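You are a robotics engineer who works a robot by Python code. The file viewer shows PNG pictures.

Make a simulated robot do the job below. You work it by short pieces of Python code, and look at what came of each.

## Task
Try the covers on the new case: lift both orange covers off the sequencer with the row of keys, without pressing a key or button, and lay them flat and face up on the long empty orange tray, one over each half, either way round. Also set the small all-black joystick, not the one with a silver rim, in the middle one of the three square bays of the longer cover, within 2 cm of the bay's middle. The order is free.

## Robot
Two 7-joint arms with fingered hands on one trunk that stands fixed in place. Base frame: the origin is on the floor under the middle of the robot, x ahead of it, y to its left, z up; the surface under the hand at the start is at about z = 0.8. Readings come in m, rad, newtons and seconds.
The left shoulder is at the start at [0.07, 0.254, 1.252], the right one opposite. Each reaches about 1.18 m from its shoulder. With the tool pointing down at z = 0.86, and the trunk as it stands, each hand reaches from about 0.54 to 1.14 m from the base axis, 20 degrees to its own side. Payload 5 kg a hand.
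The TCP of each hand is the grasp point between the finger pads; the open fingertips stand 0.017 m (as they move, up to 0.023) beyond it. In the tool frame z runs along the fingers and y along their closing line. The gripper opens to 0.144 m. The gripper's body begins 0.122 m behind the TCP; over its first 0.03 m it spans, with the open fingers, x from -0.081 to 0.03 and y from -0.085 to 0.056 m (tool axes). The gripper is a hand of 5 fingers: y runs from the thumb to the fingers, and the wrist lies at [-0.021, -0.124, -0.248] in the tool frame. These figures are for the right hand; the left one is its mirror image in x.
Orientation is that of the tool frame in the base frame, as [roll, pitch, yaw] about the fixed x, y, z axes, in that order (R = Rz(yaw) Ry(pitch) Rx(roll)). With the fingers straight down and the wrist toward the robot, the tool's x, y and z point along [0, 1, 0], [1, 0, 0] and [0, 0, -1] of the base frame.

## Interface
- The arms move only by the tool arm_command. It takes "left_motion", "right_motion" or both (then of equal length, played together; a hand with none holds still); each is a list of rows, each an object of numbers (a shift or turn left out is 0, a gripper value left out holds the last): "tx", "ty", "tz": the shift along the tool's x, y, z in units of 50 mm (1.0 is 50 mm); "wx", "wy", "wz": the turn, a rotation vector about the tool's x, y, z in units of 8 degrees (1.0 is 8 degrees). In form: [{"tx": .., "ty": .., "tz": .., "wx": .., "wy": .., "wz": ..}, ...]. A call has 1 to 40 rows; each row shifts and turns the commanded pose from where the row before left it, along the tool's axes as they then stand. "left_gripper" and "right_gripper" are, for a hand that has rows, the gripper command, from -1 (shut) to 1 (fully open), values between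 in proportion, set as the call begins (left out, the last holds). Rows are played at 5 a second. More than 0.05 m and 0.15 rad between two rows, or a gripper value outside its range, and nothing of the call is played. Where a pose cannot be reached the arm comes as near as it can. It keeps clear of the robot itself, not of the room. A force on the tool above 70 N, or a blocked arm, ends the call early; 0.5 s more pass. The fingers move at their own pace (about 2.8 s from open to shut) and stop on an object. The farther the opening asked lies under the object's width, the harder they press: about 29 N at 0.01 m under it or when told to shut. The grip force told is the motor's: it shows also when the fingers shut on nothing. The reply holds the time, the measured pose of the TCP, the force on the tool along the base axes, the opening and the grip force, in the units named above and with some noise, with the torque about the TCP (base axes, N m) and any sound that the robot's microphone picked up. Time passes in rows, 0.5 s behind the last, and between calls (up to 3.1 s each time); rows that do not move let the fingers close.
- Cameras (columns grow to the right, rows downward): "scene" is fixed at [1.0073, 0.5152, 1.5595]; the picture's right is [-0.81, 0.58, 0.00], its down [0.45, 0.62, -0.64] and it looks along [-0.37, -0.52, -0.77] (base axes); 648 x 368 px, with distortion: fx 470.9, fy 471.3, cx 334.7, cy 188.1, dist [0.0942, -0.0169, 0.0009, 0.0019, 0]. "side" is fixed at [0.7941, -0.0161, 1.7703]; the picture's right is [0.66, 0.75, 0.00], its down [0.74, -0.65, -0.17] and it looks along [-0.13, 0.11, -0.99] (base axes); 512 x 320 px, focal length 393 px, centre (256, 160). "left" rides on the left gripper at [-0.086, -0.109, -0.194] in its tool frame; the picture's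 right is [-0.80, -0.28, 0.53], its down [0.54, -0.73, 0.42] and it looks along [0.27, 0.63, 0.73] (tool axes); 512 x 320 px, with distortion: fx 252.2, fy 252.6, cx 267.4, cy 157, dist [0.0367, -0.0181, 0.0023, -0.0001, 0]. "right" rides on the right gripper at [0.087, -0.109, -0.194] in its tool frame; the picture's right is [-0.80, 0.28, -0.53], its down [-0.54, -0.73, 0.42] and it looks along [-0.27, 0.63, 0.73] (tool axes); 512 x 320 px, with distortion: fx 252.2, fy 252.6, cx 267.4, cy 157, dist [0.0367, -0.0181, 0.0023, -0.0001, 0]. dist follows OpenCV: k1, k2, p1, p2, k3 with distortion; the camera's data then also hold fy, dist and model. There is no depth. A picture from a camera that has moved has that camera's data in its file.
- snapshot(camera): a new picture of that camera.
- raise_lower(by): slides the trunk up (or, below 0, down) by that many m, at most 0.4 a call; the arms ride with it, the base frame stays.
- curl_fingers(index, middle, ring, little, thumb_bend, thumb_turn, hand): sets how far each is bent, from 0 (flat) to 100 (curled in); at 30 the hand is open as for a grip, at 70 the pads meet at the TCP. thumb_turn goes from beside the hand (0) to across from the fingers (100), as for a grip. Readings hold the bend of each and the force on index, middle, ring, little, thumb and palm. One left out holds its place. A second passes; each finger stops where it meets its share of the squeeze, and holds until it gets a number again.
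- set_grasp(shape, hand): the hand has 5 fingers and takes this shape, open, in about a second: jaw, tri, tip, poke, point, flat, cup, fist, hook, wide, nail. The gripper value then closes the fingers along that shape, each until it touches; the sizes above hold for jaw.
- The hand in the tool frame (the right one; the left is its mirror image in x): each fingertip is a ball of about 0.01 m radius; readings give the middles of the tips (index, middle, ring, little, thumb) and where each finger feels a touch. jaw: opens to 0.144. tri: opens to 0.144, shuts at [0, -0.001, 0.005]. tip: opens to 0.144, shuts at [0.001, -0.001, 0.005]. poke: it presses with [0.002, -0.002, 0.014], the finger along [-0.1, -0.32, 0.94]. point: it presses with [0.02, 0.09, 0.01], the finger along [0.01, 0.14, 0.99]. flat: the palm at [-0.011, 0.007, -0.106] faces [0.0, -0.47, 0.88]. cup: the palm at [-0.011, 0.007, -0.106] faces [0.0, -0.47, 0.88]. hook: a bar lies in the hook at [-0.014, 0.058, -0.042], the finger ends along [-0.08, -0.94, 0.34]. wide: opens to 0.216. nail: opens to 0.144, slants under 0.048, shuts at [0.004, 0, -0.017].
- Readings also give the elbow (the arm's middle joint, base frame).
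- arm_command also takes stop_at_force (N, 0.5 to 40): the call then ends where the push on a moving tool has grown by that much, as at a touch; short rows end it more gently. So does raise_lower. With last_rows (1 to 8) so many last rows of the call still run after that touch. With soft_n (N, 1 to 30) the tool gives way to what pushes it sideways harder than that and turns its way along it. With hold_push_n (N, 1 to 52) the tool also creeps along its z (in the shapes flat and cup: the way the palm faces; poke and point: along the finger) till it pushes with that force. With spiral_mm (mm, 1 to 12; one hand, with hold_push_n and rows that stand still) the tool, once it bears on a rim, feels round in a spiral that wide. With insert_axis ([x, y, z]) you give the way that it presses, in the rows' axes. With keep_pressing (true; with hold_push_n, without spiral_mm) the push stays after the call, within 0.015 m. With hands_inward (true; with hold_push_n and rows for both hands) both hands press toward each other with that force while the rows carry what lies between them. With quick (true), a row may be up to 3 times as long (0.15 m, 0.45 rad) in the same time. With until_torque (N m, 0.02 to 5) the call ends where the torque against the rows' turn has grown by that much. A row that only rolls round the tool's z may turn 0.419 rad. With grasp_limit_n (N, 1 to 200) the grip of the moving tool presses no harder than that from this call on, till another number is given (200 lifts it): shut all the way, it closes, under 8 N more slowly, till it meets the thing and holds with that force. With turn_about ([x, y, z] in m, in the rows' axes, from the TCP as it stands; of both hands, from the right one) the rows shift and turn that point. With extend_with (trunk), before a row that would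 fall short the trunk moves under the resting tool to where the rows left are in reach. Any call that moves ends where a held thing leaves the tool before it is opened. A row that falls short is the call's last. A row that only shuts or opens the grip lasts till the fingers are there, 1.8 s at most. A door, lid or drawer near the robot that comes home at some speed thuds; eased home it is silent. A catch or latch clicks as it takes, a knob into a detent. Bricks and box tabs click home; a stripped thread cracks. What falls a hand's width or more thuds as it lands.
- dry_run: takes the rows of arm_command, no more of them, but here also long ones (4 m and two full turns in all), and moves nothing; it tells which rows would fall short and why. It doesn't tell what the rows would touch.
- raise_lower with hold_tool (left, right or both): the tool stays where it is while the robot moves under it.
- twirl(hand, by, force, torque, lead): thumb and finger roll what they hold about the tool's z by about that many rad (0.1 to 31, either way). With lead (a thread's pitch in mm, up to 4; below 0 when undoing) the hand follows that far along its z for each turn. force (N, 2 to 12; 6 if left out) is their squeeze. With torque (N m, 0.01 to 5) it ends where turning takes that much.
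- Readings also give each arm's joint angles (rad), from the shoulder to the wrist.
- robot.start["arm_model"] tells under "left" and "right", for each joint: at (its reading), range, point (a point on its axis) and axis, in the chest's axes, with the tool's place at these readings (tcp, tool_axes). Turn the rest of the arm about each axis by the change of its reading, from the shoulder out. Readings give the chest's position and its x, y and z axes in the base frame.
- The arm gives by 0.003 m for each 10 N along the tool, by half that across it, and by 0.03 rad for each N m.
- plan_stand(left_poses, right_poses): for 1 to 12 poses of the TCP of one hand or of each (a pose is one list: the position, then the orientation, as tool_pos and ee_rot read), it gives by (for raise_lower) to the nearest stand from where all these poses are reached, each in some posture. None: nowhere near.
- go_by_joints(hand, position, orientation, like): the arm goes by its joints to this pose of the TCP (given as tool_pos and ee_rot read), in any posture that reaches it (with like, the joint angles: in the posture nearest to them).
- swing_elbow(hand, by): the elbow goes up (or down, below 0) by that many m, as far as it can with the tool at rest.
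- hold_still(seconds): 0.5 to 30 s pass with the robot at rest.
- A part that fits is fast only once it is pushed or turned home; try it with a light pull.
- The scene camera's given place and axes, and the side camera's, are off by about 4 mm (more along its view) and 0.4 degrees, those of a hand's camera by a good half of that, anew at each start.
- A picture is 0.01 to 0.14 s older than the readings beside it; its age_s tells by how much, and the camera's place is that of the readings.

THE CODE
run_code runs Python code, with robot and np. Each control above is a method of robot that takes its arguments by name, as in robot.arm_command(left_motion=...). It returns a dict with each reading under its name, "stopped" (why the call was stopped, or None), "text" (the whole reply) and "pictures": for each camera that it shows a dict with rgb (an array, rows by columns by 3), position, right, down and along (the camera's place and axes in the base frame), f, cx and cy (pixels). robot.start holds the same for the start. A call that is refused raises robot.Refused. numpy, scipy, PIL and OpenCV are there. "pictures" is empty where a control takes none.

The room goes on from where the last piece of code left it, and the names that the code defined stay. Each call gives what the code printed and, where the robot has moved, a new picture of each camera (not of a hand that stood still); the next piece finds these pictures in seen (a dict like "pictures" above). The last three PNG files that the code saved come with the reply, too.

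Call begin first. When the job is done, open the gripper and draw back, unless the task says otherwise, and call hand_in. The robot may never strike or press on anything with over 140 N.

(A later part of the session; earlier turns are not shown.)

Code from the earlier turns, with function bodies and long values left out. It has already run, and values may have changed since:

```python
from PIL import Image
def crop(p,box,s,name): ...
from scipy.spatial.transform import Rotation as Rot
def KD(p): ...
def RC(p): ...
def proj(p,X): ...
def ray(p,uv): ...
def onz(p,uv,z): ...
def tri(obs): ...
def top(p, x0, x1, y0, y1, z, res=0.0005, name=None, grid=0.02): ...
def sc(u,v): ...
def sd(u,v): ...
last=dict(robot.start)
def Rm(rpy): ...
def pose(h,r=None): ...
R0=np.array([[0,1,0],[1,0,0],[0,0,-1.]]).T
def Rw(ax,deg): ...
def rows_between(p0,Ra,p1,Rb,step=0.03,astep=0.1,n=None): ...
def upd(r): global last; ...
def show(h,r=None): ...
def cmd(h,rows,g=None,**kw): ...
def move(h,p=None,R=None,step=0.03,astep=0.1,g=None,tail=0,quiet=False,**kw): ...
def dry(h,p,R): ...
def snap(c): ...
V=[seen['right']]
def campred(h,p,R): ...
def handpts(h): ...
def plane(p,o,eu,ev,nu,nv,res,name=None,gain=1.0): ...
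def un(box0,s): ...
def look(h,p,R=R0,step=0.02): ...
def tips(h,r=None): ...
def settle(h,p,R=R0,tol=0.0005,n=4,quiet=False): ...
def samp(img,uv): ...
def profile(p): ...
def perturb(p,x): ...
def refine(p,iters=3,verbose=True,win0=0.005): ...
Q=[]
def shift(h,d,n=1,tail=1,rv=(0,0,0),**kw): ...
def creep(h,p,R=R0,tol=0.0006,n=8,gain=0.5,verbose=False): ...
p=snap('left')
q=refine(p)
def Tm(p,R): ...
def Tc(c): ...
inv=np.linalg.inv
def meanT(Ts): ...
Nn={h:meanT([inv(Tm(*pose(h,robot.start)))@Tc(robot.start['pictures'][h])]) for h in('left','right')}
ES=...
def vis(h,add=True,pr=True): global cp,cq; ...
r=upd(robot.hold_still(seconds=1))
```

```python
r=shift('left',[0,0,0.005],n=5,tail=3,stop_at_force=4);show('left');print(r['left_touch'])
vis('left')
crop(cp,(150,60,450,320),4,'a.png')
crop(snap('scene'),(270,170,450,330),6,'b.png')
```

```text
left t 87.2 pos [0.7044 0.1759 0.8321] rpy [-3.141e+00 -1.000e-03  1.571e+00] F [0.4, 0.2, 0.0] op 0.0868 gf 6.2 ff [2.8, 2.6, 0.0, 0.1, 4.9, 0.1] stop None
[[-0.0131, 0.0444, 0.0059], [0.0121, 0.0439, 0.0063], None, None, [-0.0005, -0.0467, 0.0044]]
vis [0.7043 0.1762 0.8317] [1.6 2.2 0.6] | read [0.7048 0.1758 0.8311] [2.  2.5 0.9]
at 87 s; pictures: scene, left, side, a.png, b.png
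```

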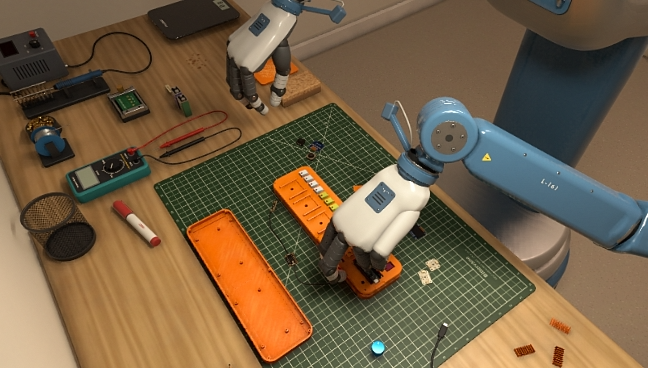

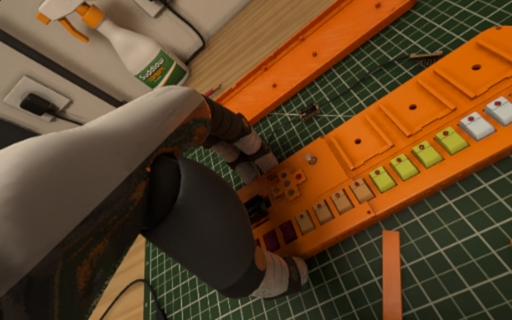

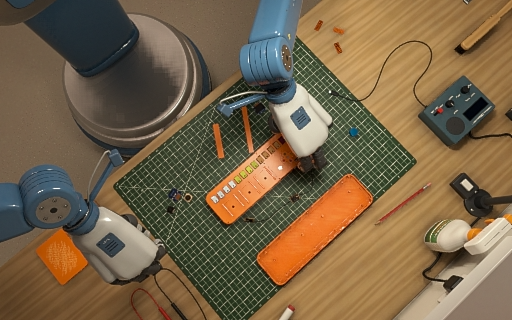

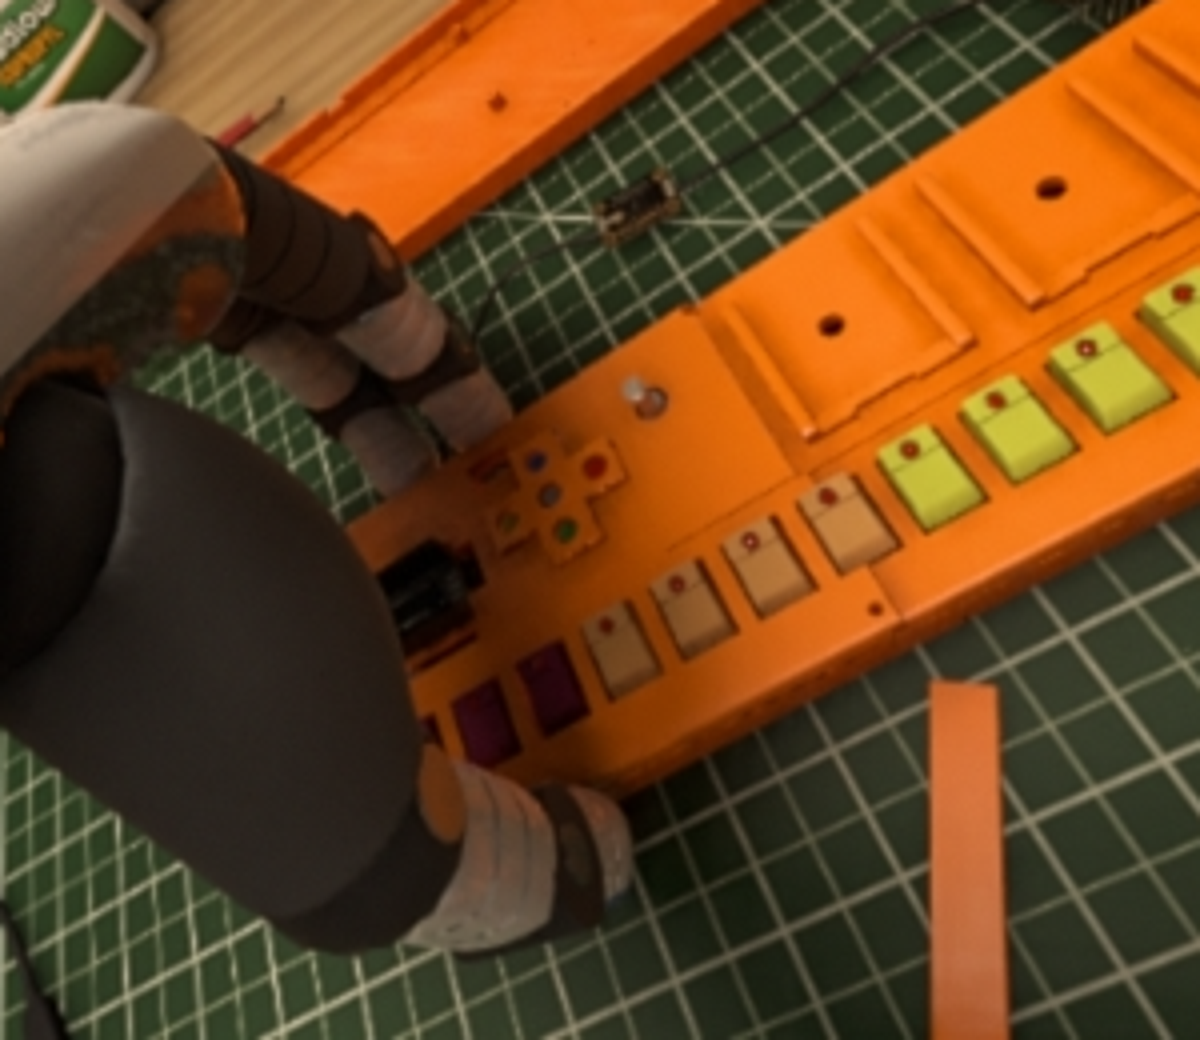

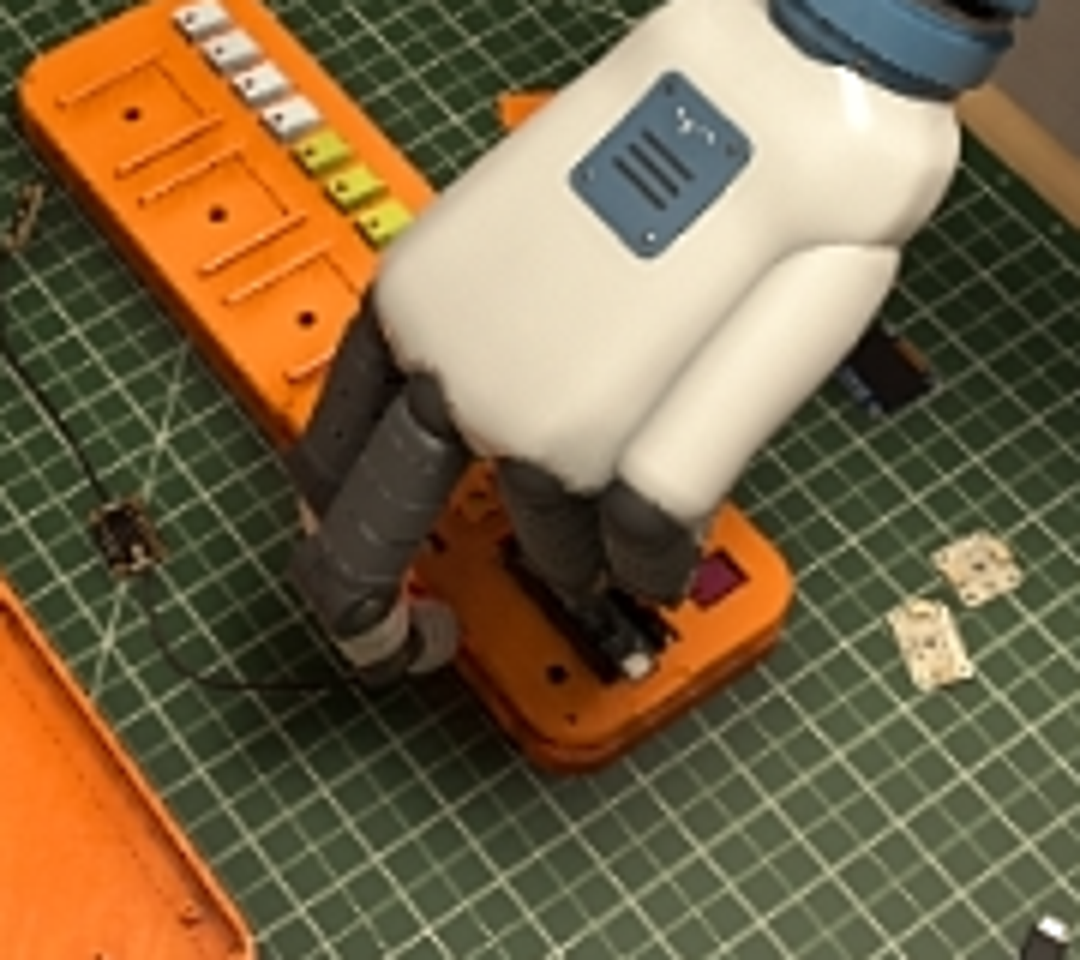

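```python
r=shift('left',[0,0,0.010],n=8,tail=1,stop_at_force=3);show('left');vis('left')
if not r['stopped']:
    r=shift('left',[0,0,0.012],n=8,tail=1,stop_at_force=3);show('left');vis('left')
if not r['stopped']:
    r=shift('left',[0,0,0.03],n=8,tail=2,stop_at_force=3);show('left');vis('left');print(r['left_touch'])
crop(cp,(150,60,450,320),4,'a.png')
crop(snap('scene'),(270,150,450,330),6,'b.png')
```

```text
left t 89.3 pos [0.7038 0.1772 0.8433] rpy [-3.141e+00 -1.000e-03  1.571e+00] F [-0.4, -0.7, -0.7] op 0.0871 gf 5.8 ff [2.8, 2.9, 0.1, 0.0, 5.8, 0.1] stop None
vis [0.7044 0.1766 0.8415] [2.  2.1 0.1] | read [0.7044 0.1764 0.8418] [ 2.4  2.2 -0.5]
left t 91.3 pos [0.704  0.1761 0.8536] rpy [-3.141e+00 -1.000e-03  1.571e+00] F [0.1, -0.1, 0.1] op 0.0871 gf 5.8 ff [2.7, 3.1, 0.0, 0.1, 5.8, 0.1] stop None
vis [0.7033 0.176  0.8533] [ 1.5  1.5 -0.1] | read [0.7042 0.1765 0.8534] [ 2.1  2.6 -0.3]
left t 93.5 pos [0.7049 0.1766 0.8832] rpy [-3.141e+00 -1.000e-03  1.571e+00] F [0.1, 0.4, 0.0] op 0.0871 gf 6.1 ff [2.8, 2.9, 0.0, 0.0, 5.8, 0.0] stop None
vis [0.7044 0.1758 0.8825] [ 1.7  2.  -0. ] | read [0.7049 0.1761 0.8845] [ 1.2  1.6 -0.7]
[[-0.0125, 0.0432, 0.0059], [0.0119, 0.0423, 0.0044], None, None, [-0.0003, -0.0473, 0.0044]]
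at 94 s; pictures: scene, left, side, a.png, b.png
```

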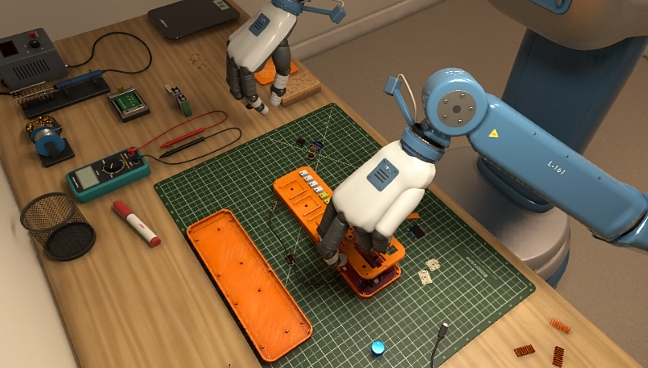

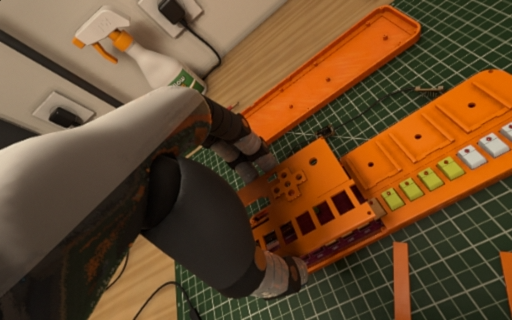

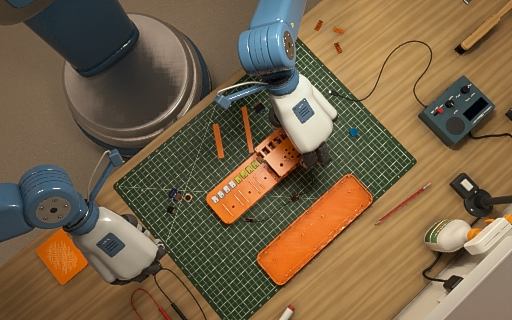

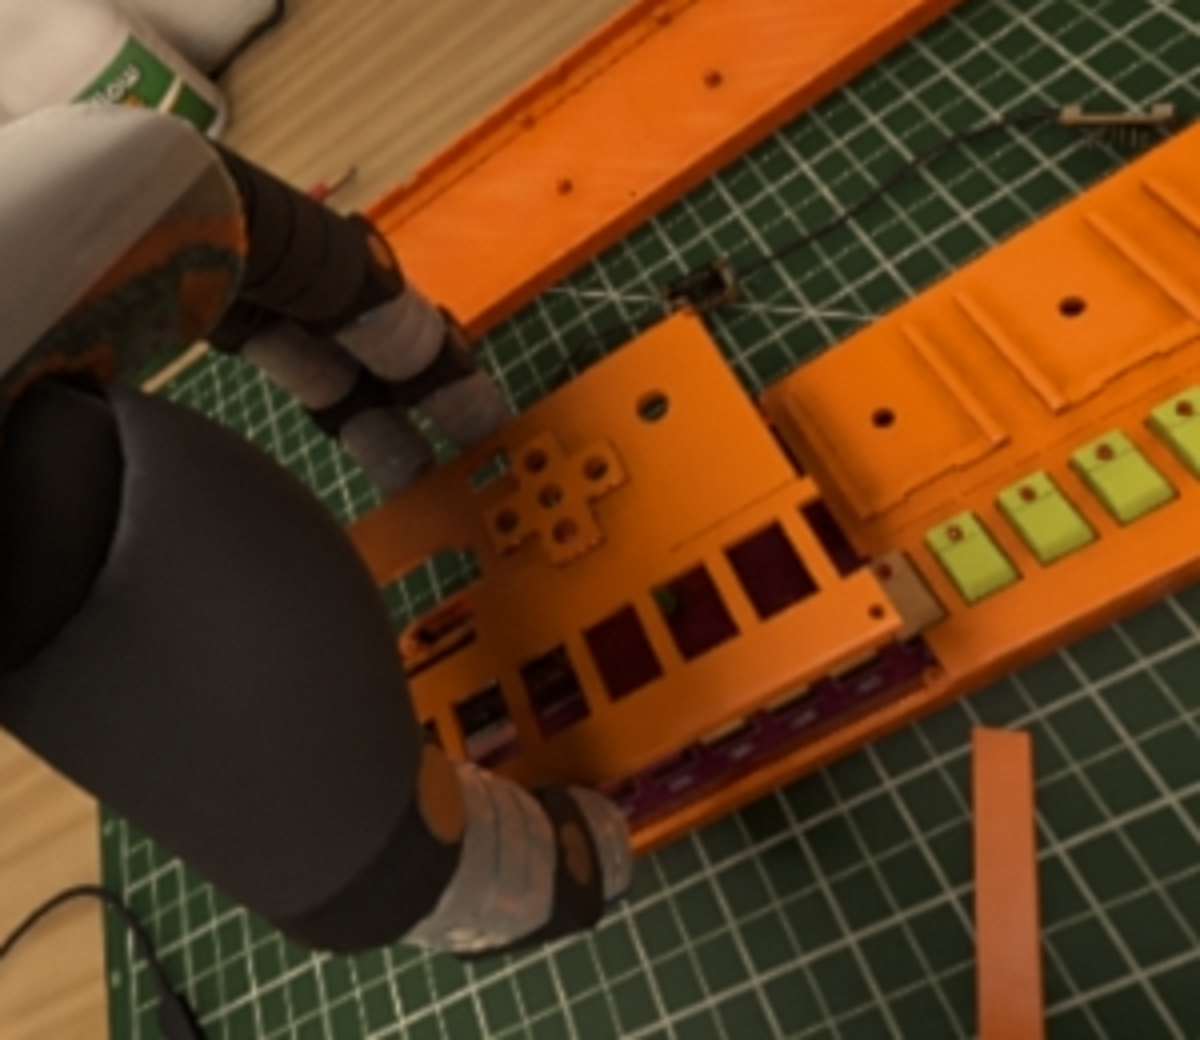

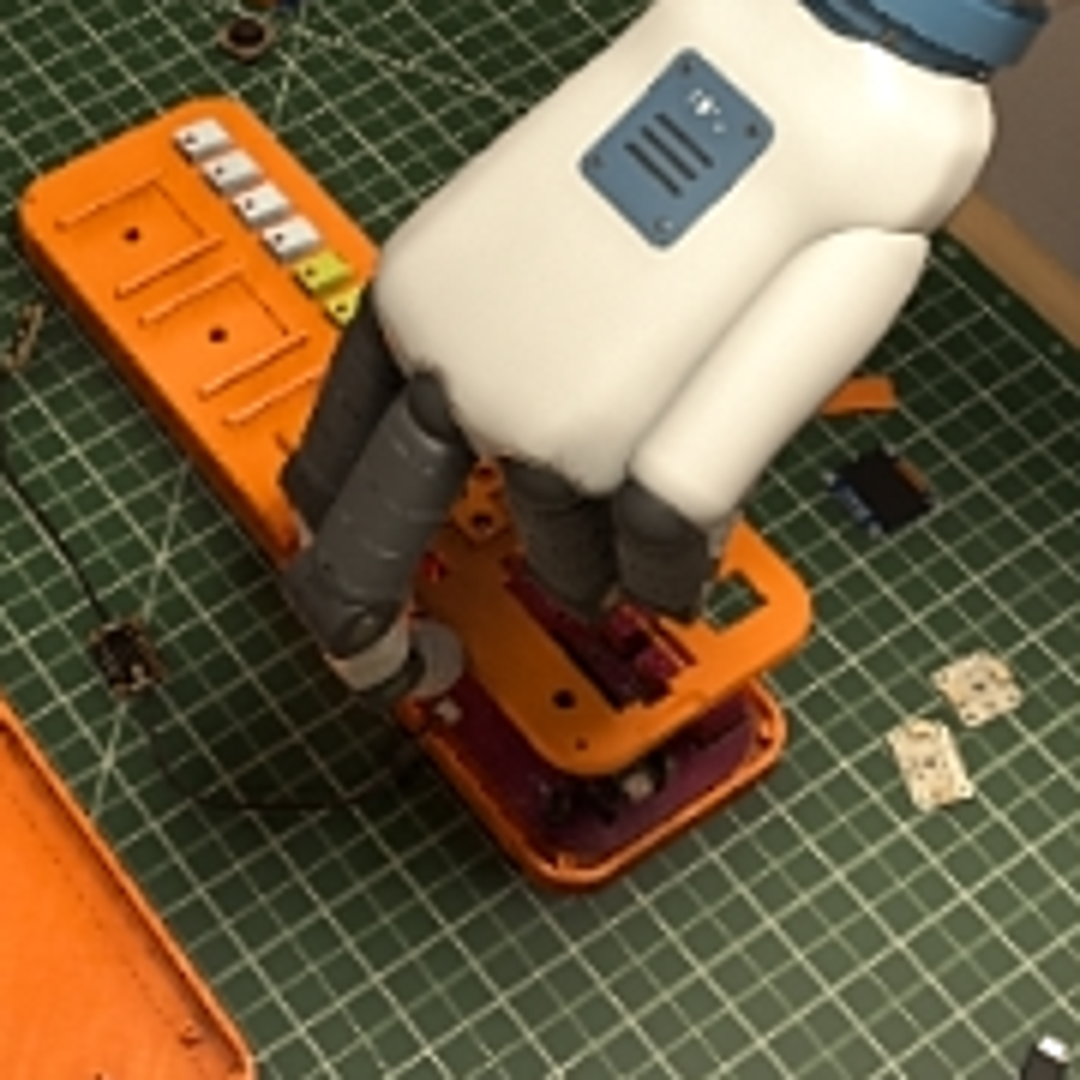

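```python
shift('left',[0,0.16,0.005],n=16);show('left')
upd(robot.set_grasp(shape='tri',hand='right'))
move('right',[0.68,-0.12,0.91],R0,g=0.55,quiet=True)
move('right',[0.704,0.021,0.875],R0,step=0.015,tail=2)
print(last['right_fingertips'])
vis('right')
ims=[top(c,0.72,0.84,-0.08,0.12,0.81,res=0.00025,grid=0.01) for c in (Q[4],Q[12],Q[6])]
Image.fromarray(np.vstack(ims)).save('a.png')
crop(cp,(0,40,330,320),4,'b.png')
```

```text
left t 97.1 pos [0.7041 0.3369 0.8898] rpy [-3.139  0.     1.569] F [-0.4, -1.0, -1.1] op 0.0871 gf 6.4 ff [2.8, 3.0, 0.0, 0.0, 5.7, 0.0] stop None
right t 102.2 pos [0.7056 0.022  0.8749] rpy [3.141 0.    1.571] F [0.1, -0.5, -0.7] op 0.1096 gf 0.1 ff [0.0, 0.0, 0.1, 0.0, 0.0, 0.0] stop None
[[0.0123, 0.0656, 0.0054], [-0.0131, 0.0664, 0.006], [-0.0346, -0.0105, -0.0784], [-0.0516, -0.0122, -0.0876], [-0.0004, -0.0674, 0.0038]]
vis [0.7057 0.0218 0.8745] [0.4 0.8 1.8] | read [0.7053 0.0217 0.8741] [1.  2.1 2.1]
at 102 s; pictures: scene, right, left, side, a.png, b.png
```

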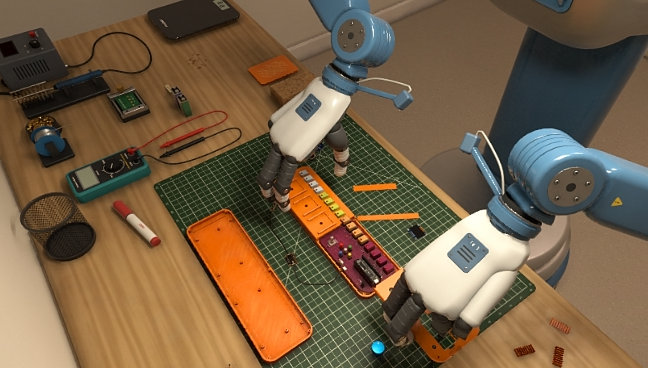

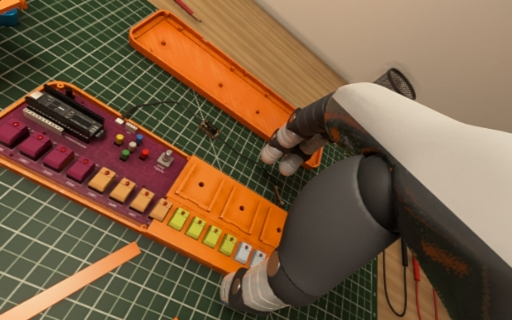

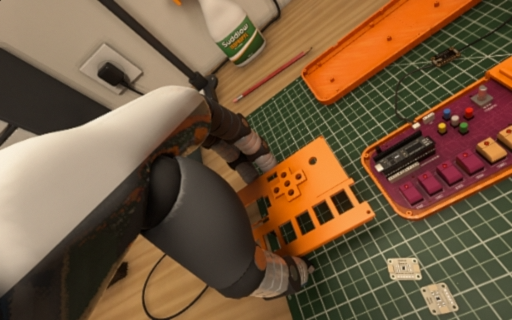

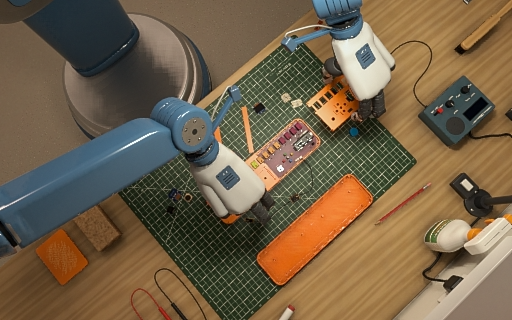

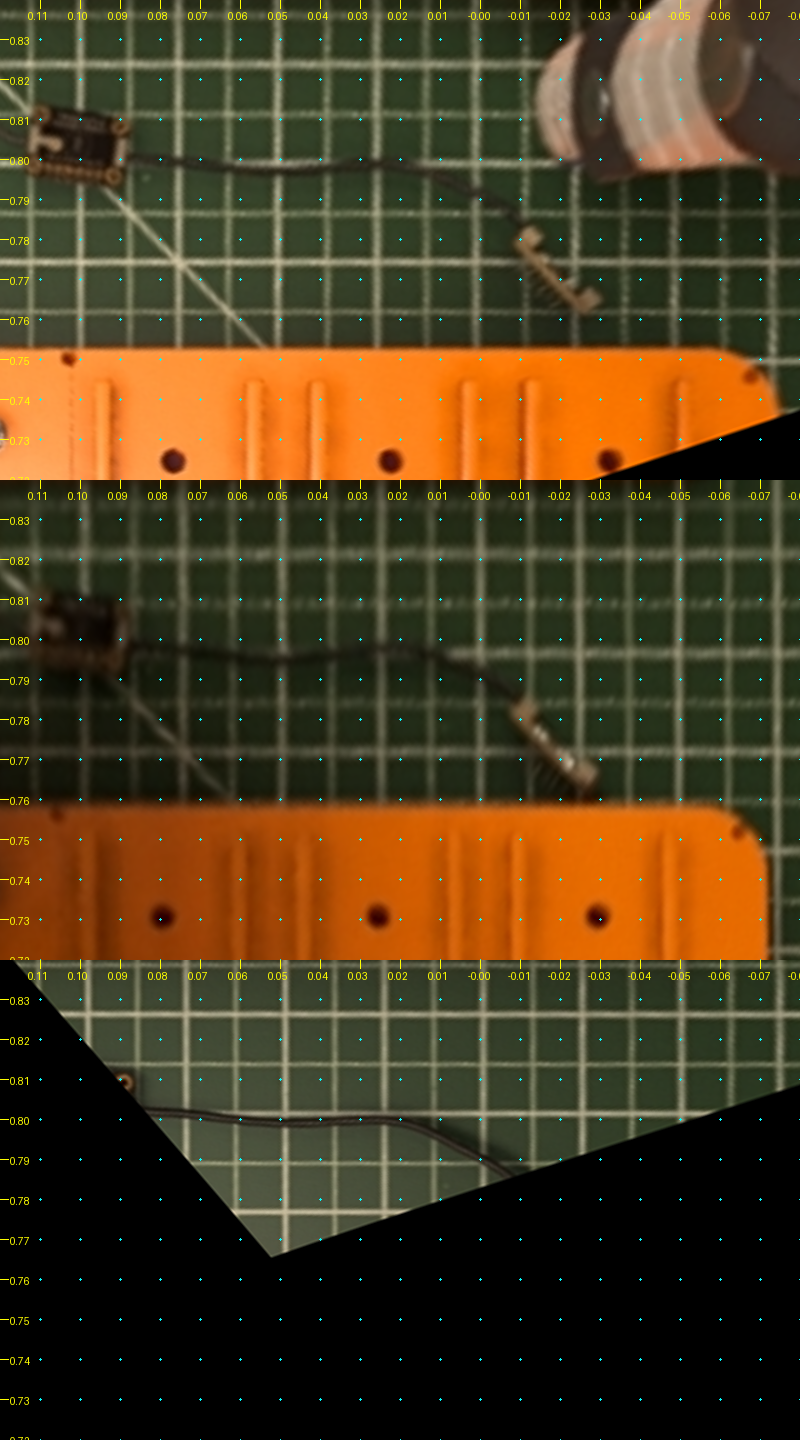

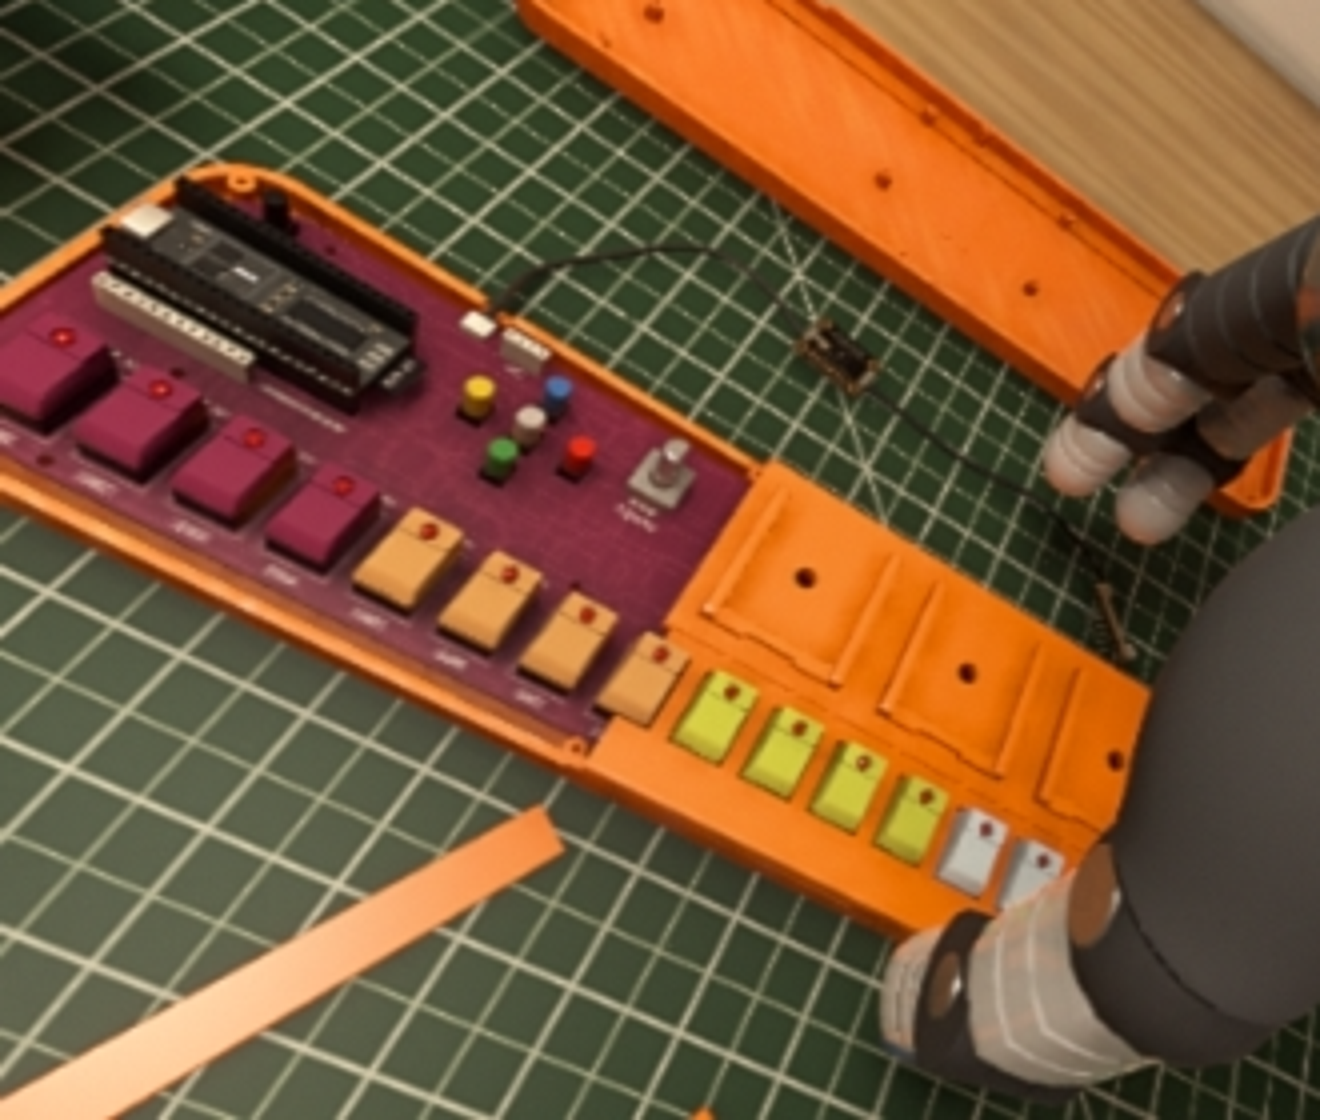

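```python
def vgo(h,p,R=R0,tol=0.0006,n=3,step=0.004,**kw):
    for i in range(n+1):
        p0,Ra=vis(h); e=np.array(p)-p0; rv=Rot.from_matrix(R@Ra.T).as_rotvec()
        if i==n or (abs(e).max()<tol and abs(rv).max()<0.003): break
        r=shift(h,e,rv=rv,n=max(1,int(np.ceil(np.linalg.norm(e)/step))),tail=2,**kw)
        if r['stopped']: print('STOP',r['stopped']);break
    return p0,Ra
vgo('right',[0.7045,0.021,0.842],n=1,stop_at_force=3)
vgo('right',[0.7045,0.021,0.8277],n=3,step=0.002,stop_at_force=3);show('right')
crop(cp,(100,60,400,320),4,'b.png')
```

```text
vis [0.7056 0.0218 0.8744] [0.5 1.  1.8] | read [0.7053 0.0217 0.8741] [1.  2.1 2.1]
vis [0.7048 0.0199 0.8413] [1.9 0.3 2.1] | read [0.7049 0.0192 0.8403] [1.5 0.8 3. ]
vis [0.7049 0.0198 0.8412] [1.8 0.3 2.2] | read [0.7049 0.0192 0.8403] [1.5 0.8 3. ]
vis [0.7042 0.0213 0.8283] [1.8 0.6 2.4] | read [0.7048 0.0214 0.8289] [2.3 1.1 2.3]
right t 107.2 pos [0.7035 0.0217 0.8281] rpy [3.141 0.    1.571] F [0.8, 0.5, -0.4] op 0.1096 gf 0.0 ff [0.1, 0.0, 0.1, 0.0, 0.1, 0.0] stop None
at 107 s; pictures: scene, right, side, b.png
```

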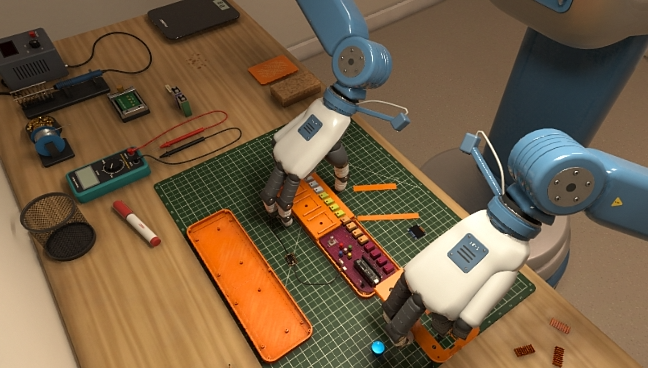

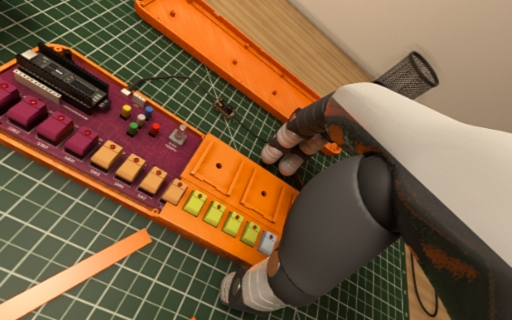

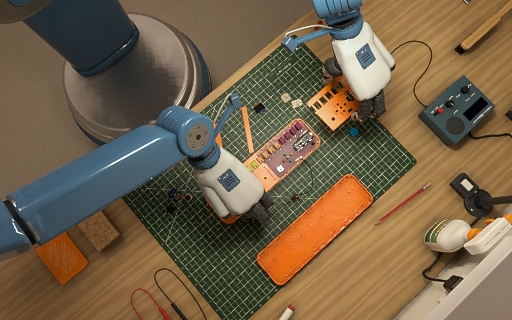

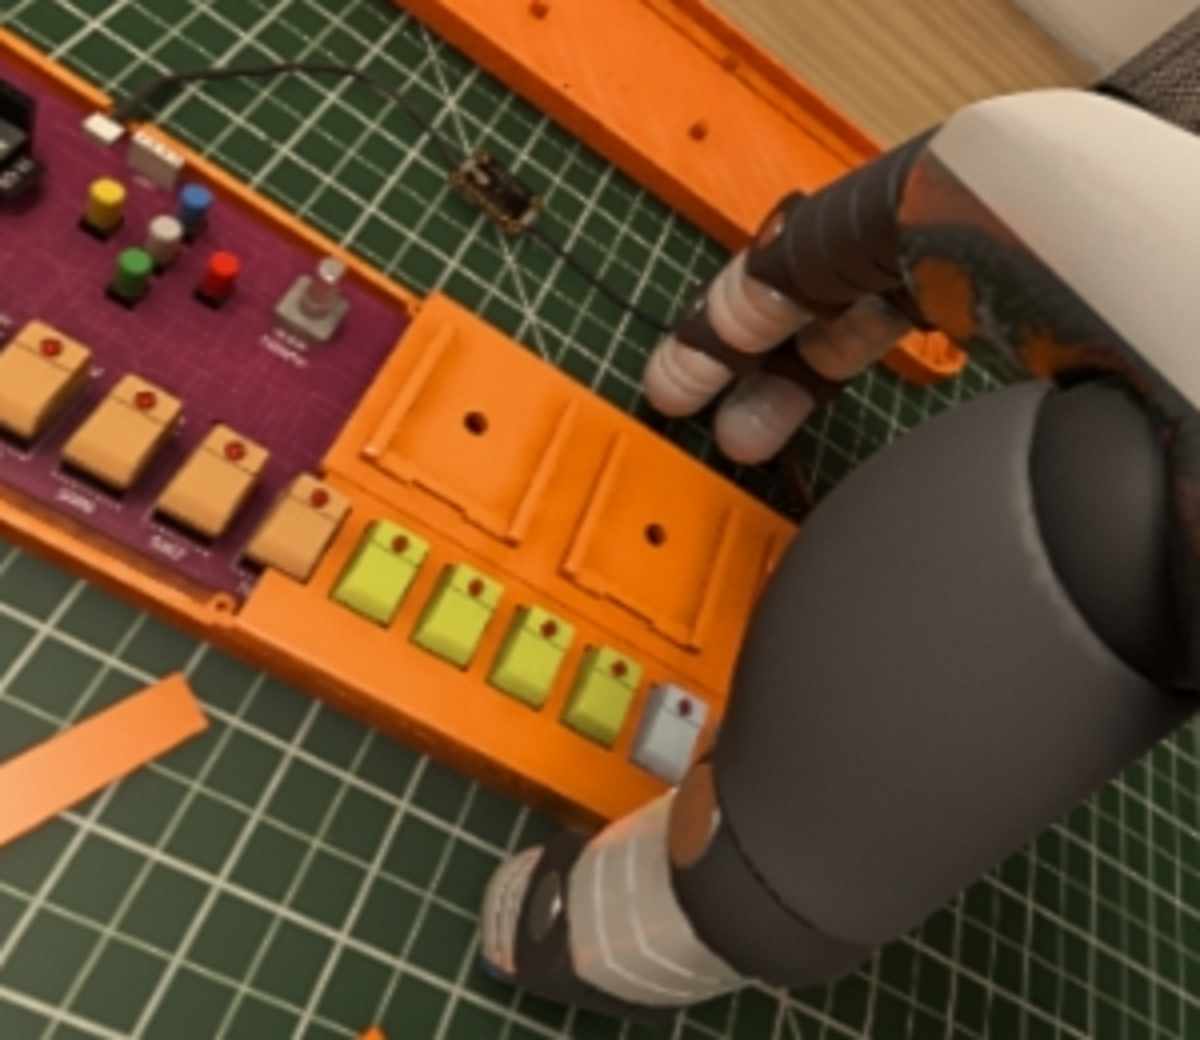

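```python
shift('right',[0,0,-0.001],tail=2);vis('right');preRq=cq
r=cmd('right',[dict(tx=0)]*12,g=0.0,grasp_limit_n=6);show('right');print(r['right_touch'],r['right_fingertips'])
r=upd(robot.hold_still(seconds=1));show('right');print(r['right_touch']);show('left')
gR=vis('right');gRq=cq
crop(cp,(100,60,400,320),4,'b.png')
```

```text
vis [0.7046 0.0214 0.8272] [1.8 0.6 2.2] | read [0.7051 0.0218 0.8284] [1.4 0.1 2.7]
right t 111.1 pos [0.7047 0.0216 0.8277] rpy [3.141 0.    1.571] F [-0.2, -0.1, -0.8] op 0.0858 gf 4.9 ff [3.6, 2.2, 0.0, 0.0, 5.8, 0.1] stop None
[[0.0123, 0.0439, 0.0046], [-0.0123, 0.0455, 0.0047], None, None, [0.0004, -0.0458, 0.0037]] [[0.0123, 0.0519, 0.0049], [-0.0129, 0.0534, 0.0056], [-0.0357, -0.0055, -0.0934], [-0.053, -0.0082, -0.0993], [-0.0001, -0.0555, 0.0034]]
right t 112.1 pos [0.7047 0.0216 0.8277] rpy [3.141 0.    1.571] F [0.7, -0.4, 0.0] op 0.0858 gf 6.0 ff [3.6, 2.1, 0.0, 0.0, 5.8, 0.1] stop None
[[0.0126, 0.0443, 0.005], [-0.013, 0.0449, 0.0049], None, None, [-0.0005, -0.0458, 0.004]]
left t 112.1 pos [0.7042 0.3374 0.8898] rpy [-3.141  0.     1.571] F [-0.1, 0.2, -0.9] op 0.0871 gf 6.1 ff [2.2, 3.5, 0.0, 0.1, 5.7, 0.1] stop None
vis [0.7046 0.0215 0.8274] [1.9 0.6 2.1] | read [0.705  0.0218 0.8285] [1.5 0.2 2.5]
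at 112 s; pictures: scene, right, side, b.png
```

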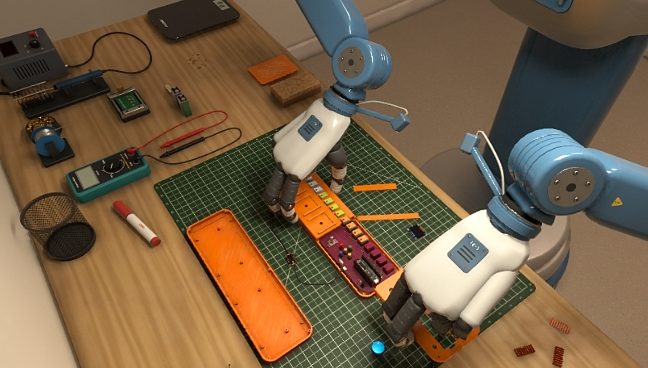

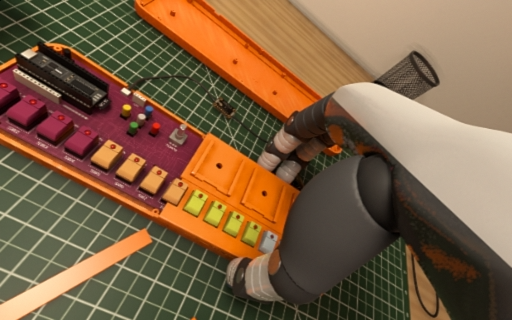

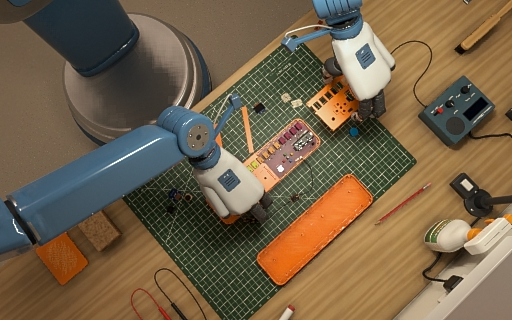

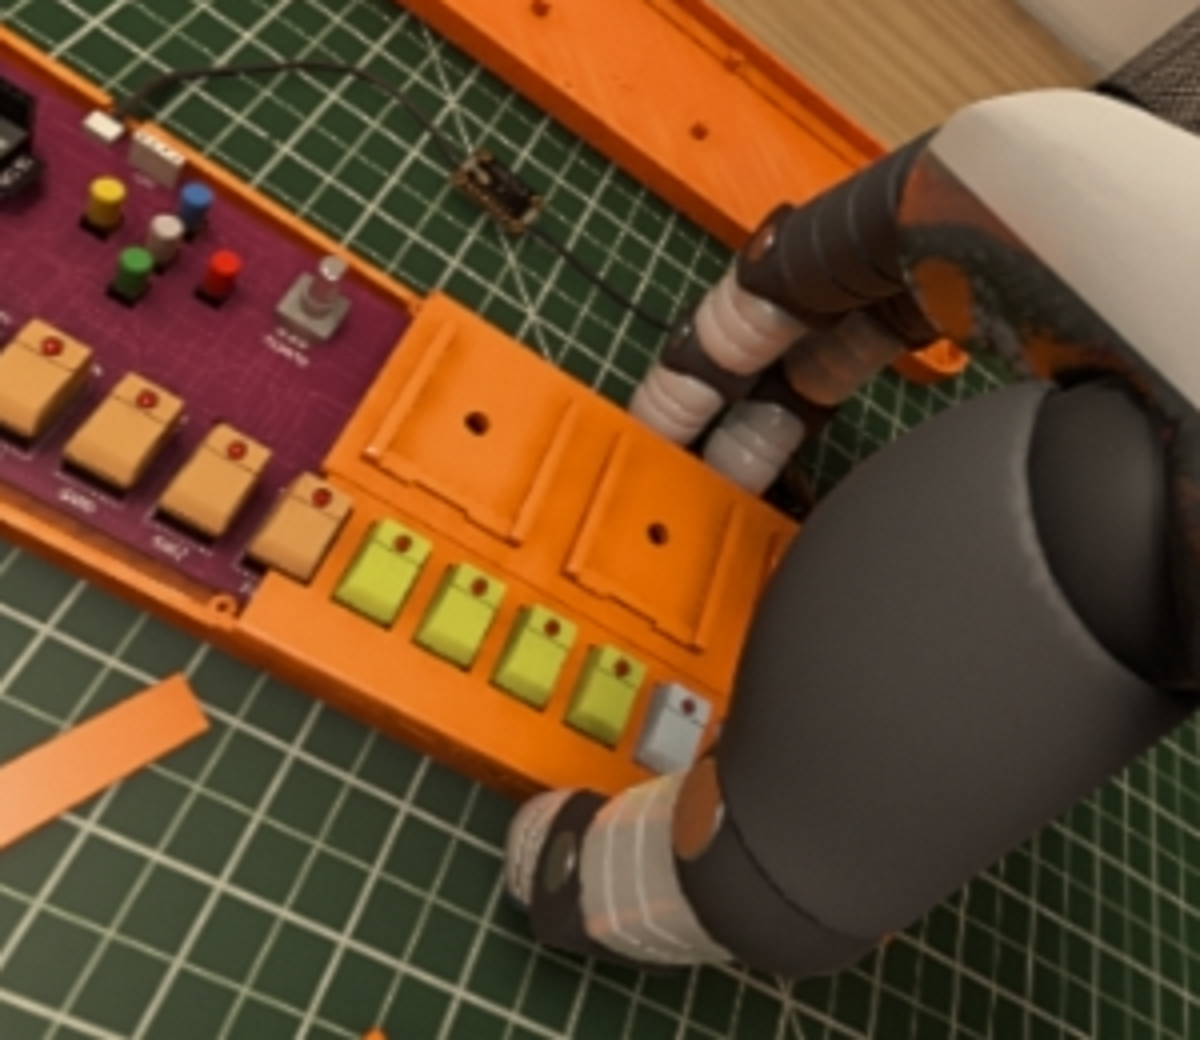

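```python
r=shift('right',[0,0,0.005],n=5,tail=3,stop_at_force=4);show('right');print(r['right_touch'])
vis('right')
crop(cp,(100,60,400,320),4,'a.png')
crop(snap('scene'),(250,150,430,310),6,'b.png')
```

```text
right t 113.9 pos [0.704  0.0222 0.8322] rpy [3.141 0.    1.571] F [-1.0, 0.3, -0.4] op 0.0859 gf 5.8 ff [3.5, 2.1, 0.0, 0.0, 5.6, 0.0] stop None
[[0.0124, 0.0451, 0.0049], [-0.0131, 0.045, 0.0046], None, None, [0.0001, -0.0459, 0.0043]]
vis [0.7037 0.0214 0.8324] [1.8 0.3 2.6] | read [0.7031 0.0213 0.8321] [1.5 0.3 2. ]
at 114 s; pictures: scene, right, side, a.png, b.png
```

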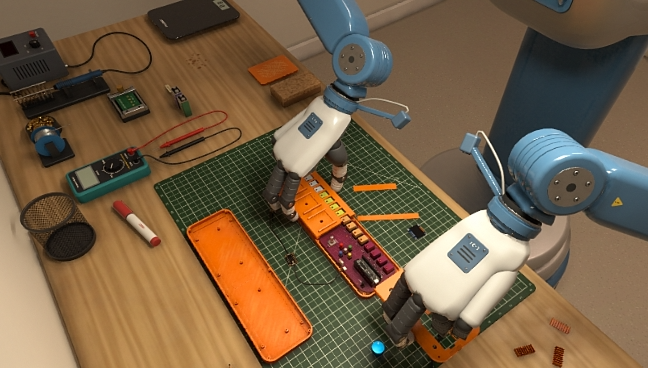

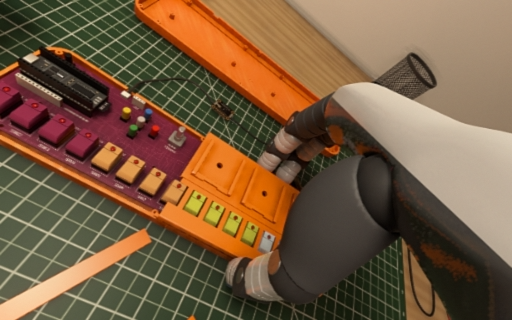

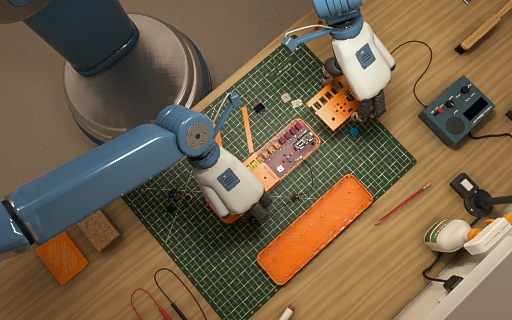

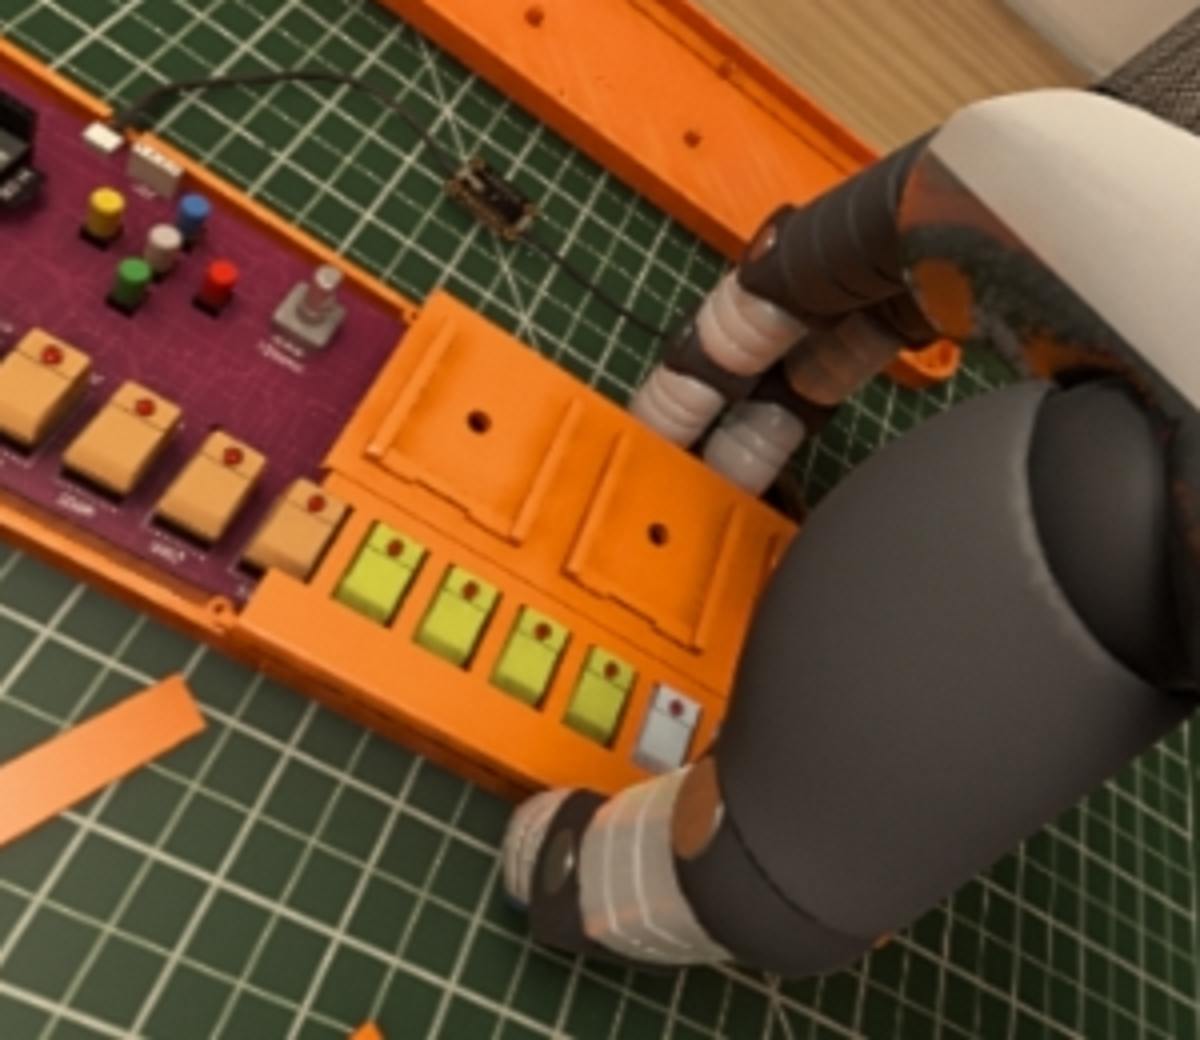

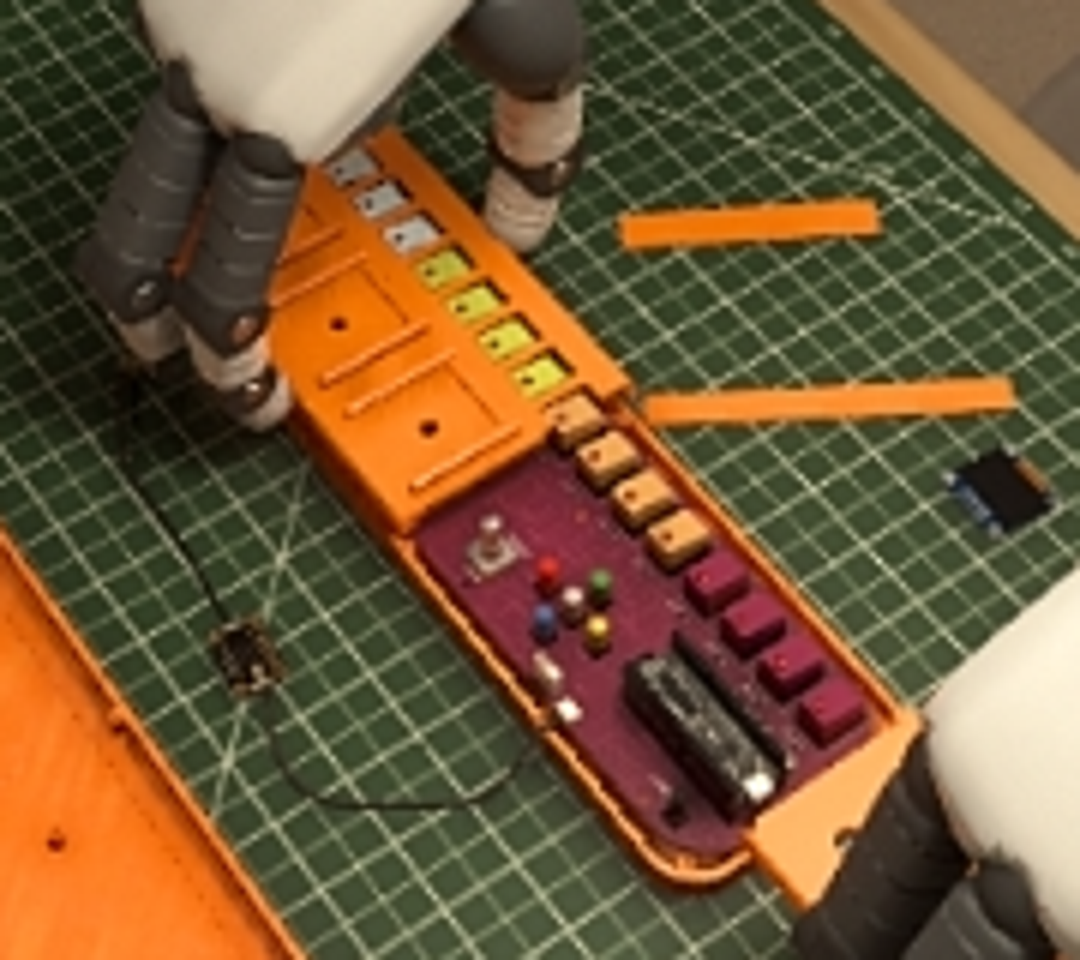

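```python
r=shift('right',[0.0005,0,0.012],n=8,tail=1,stop_at_force=3);show('right');vis('right')
assert not r['stopped']
r=shift('right',[0,0,0.025],n=8,tail=1,stop_at_force=3);show('right');vis('right')
assert not r['stopped']
OFF=np.array([0.1857,-0.001,0])
r=shift('right',OFF,n=16,tail=2);show('right');vis('right');print(r['right_touch'])
crop(cp,(100,60,400,320),4,'a.png')
```

```text
right t 115.9 pos [0.705  0.0219 0.8441] rpy [3.14  0.    1.571] F [0.5, 0.7, -1.1] op 0.0859 gf 5.9 ff [3.5, 2.1, 0.1, 0.1, 5.6, 0.1] stop None
vis [0.7058 0.0217 0.8441] [1.9 0.1 2.3] | read [0.7054 0.0216 0.8442] [2.  0.5 1.9]
right t 118.0 pos [0.7056 0.023  0.8697] rpy [3.14  0.    1.571] F [-0.1, 0.4, 0.6] op 0.0858 gf 5.6 ff [3.4, 2.3, 0.1, 0.1, 5.6, 0.1] stop None
vis [0.7055 0.0223 0.87  ] [ 1.9 -0.2  2.8] | read [0.704  0.0227 0.8703] [ 2.7 -1.   3.5]
right t 121.7 pos [0.8919 0.02   0.8703] rpy [-3.14   0.     1.571] F [0.2, 0.5, -0.7] op 0.0858 gf 6.2 ff [3.8, 2.4, 0.0, 0.0, 5.9, 0.0] stop None
vis [0.8909 0.0196 0.8697] [2.1 5.8 2.7] | read [0.8898 0.0182 0.8696] [2.1 3.3 1.9]
[[0.0113, 0.044, 0.0049], [-0.0134, 0.0448, 0.0048], None, None, [0.0003, -0.0456, 0.004]]
at 122 s; pictures: scene, right, side, a.png
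```

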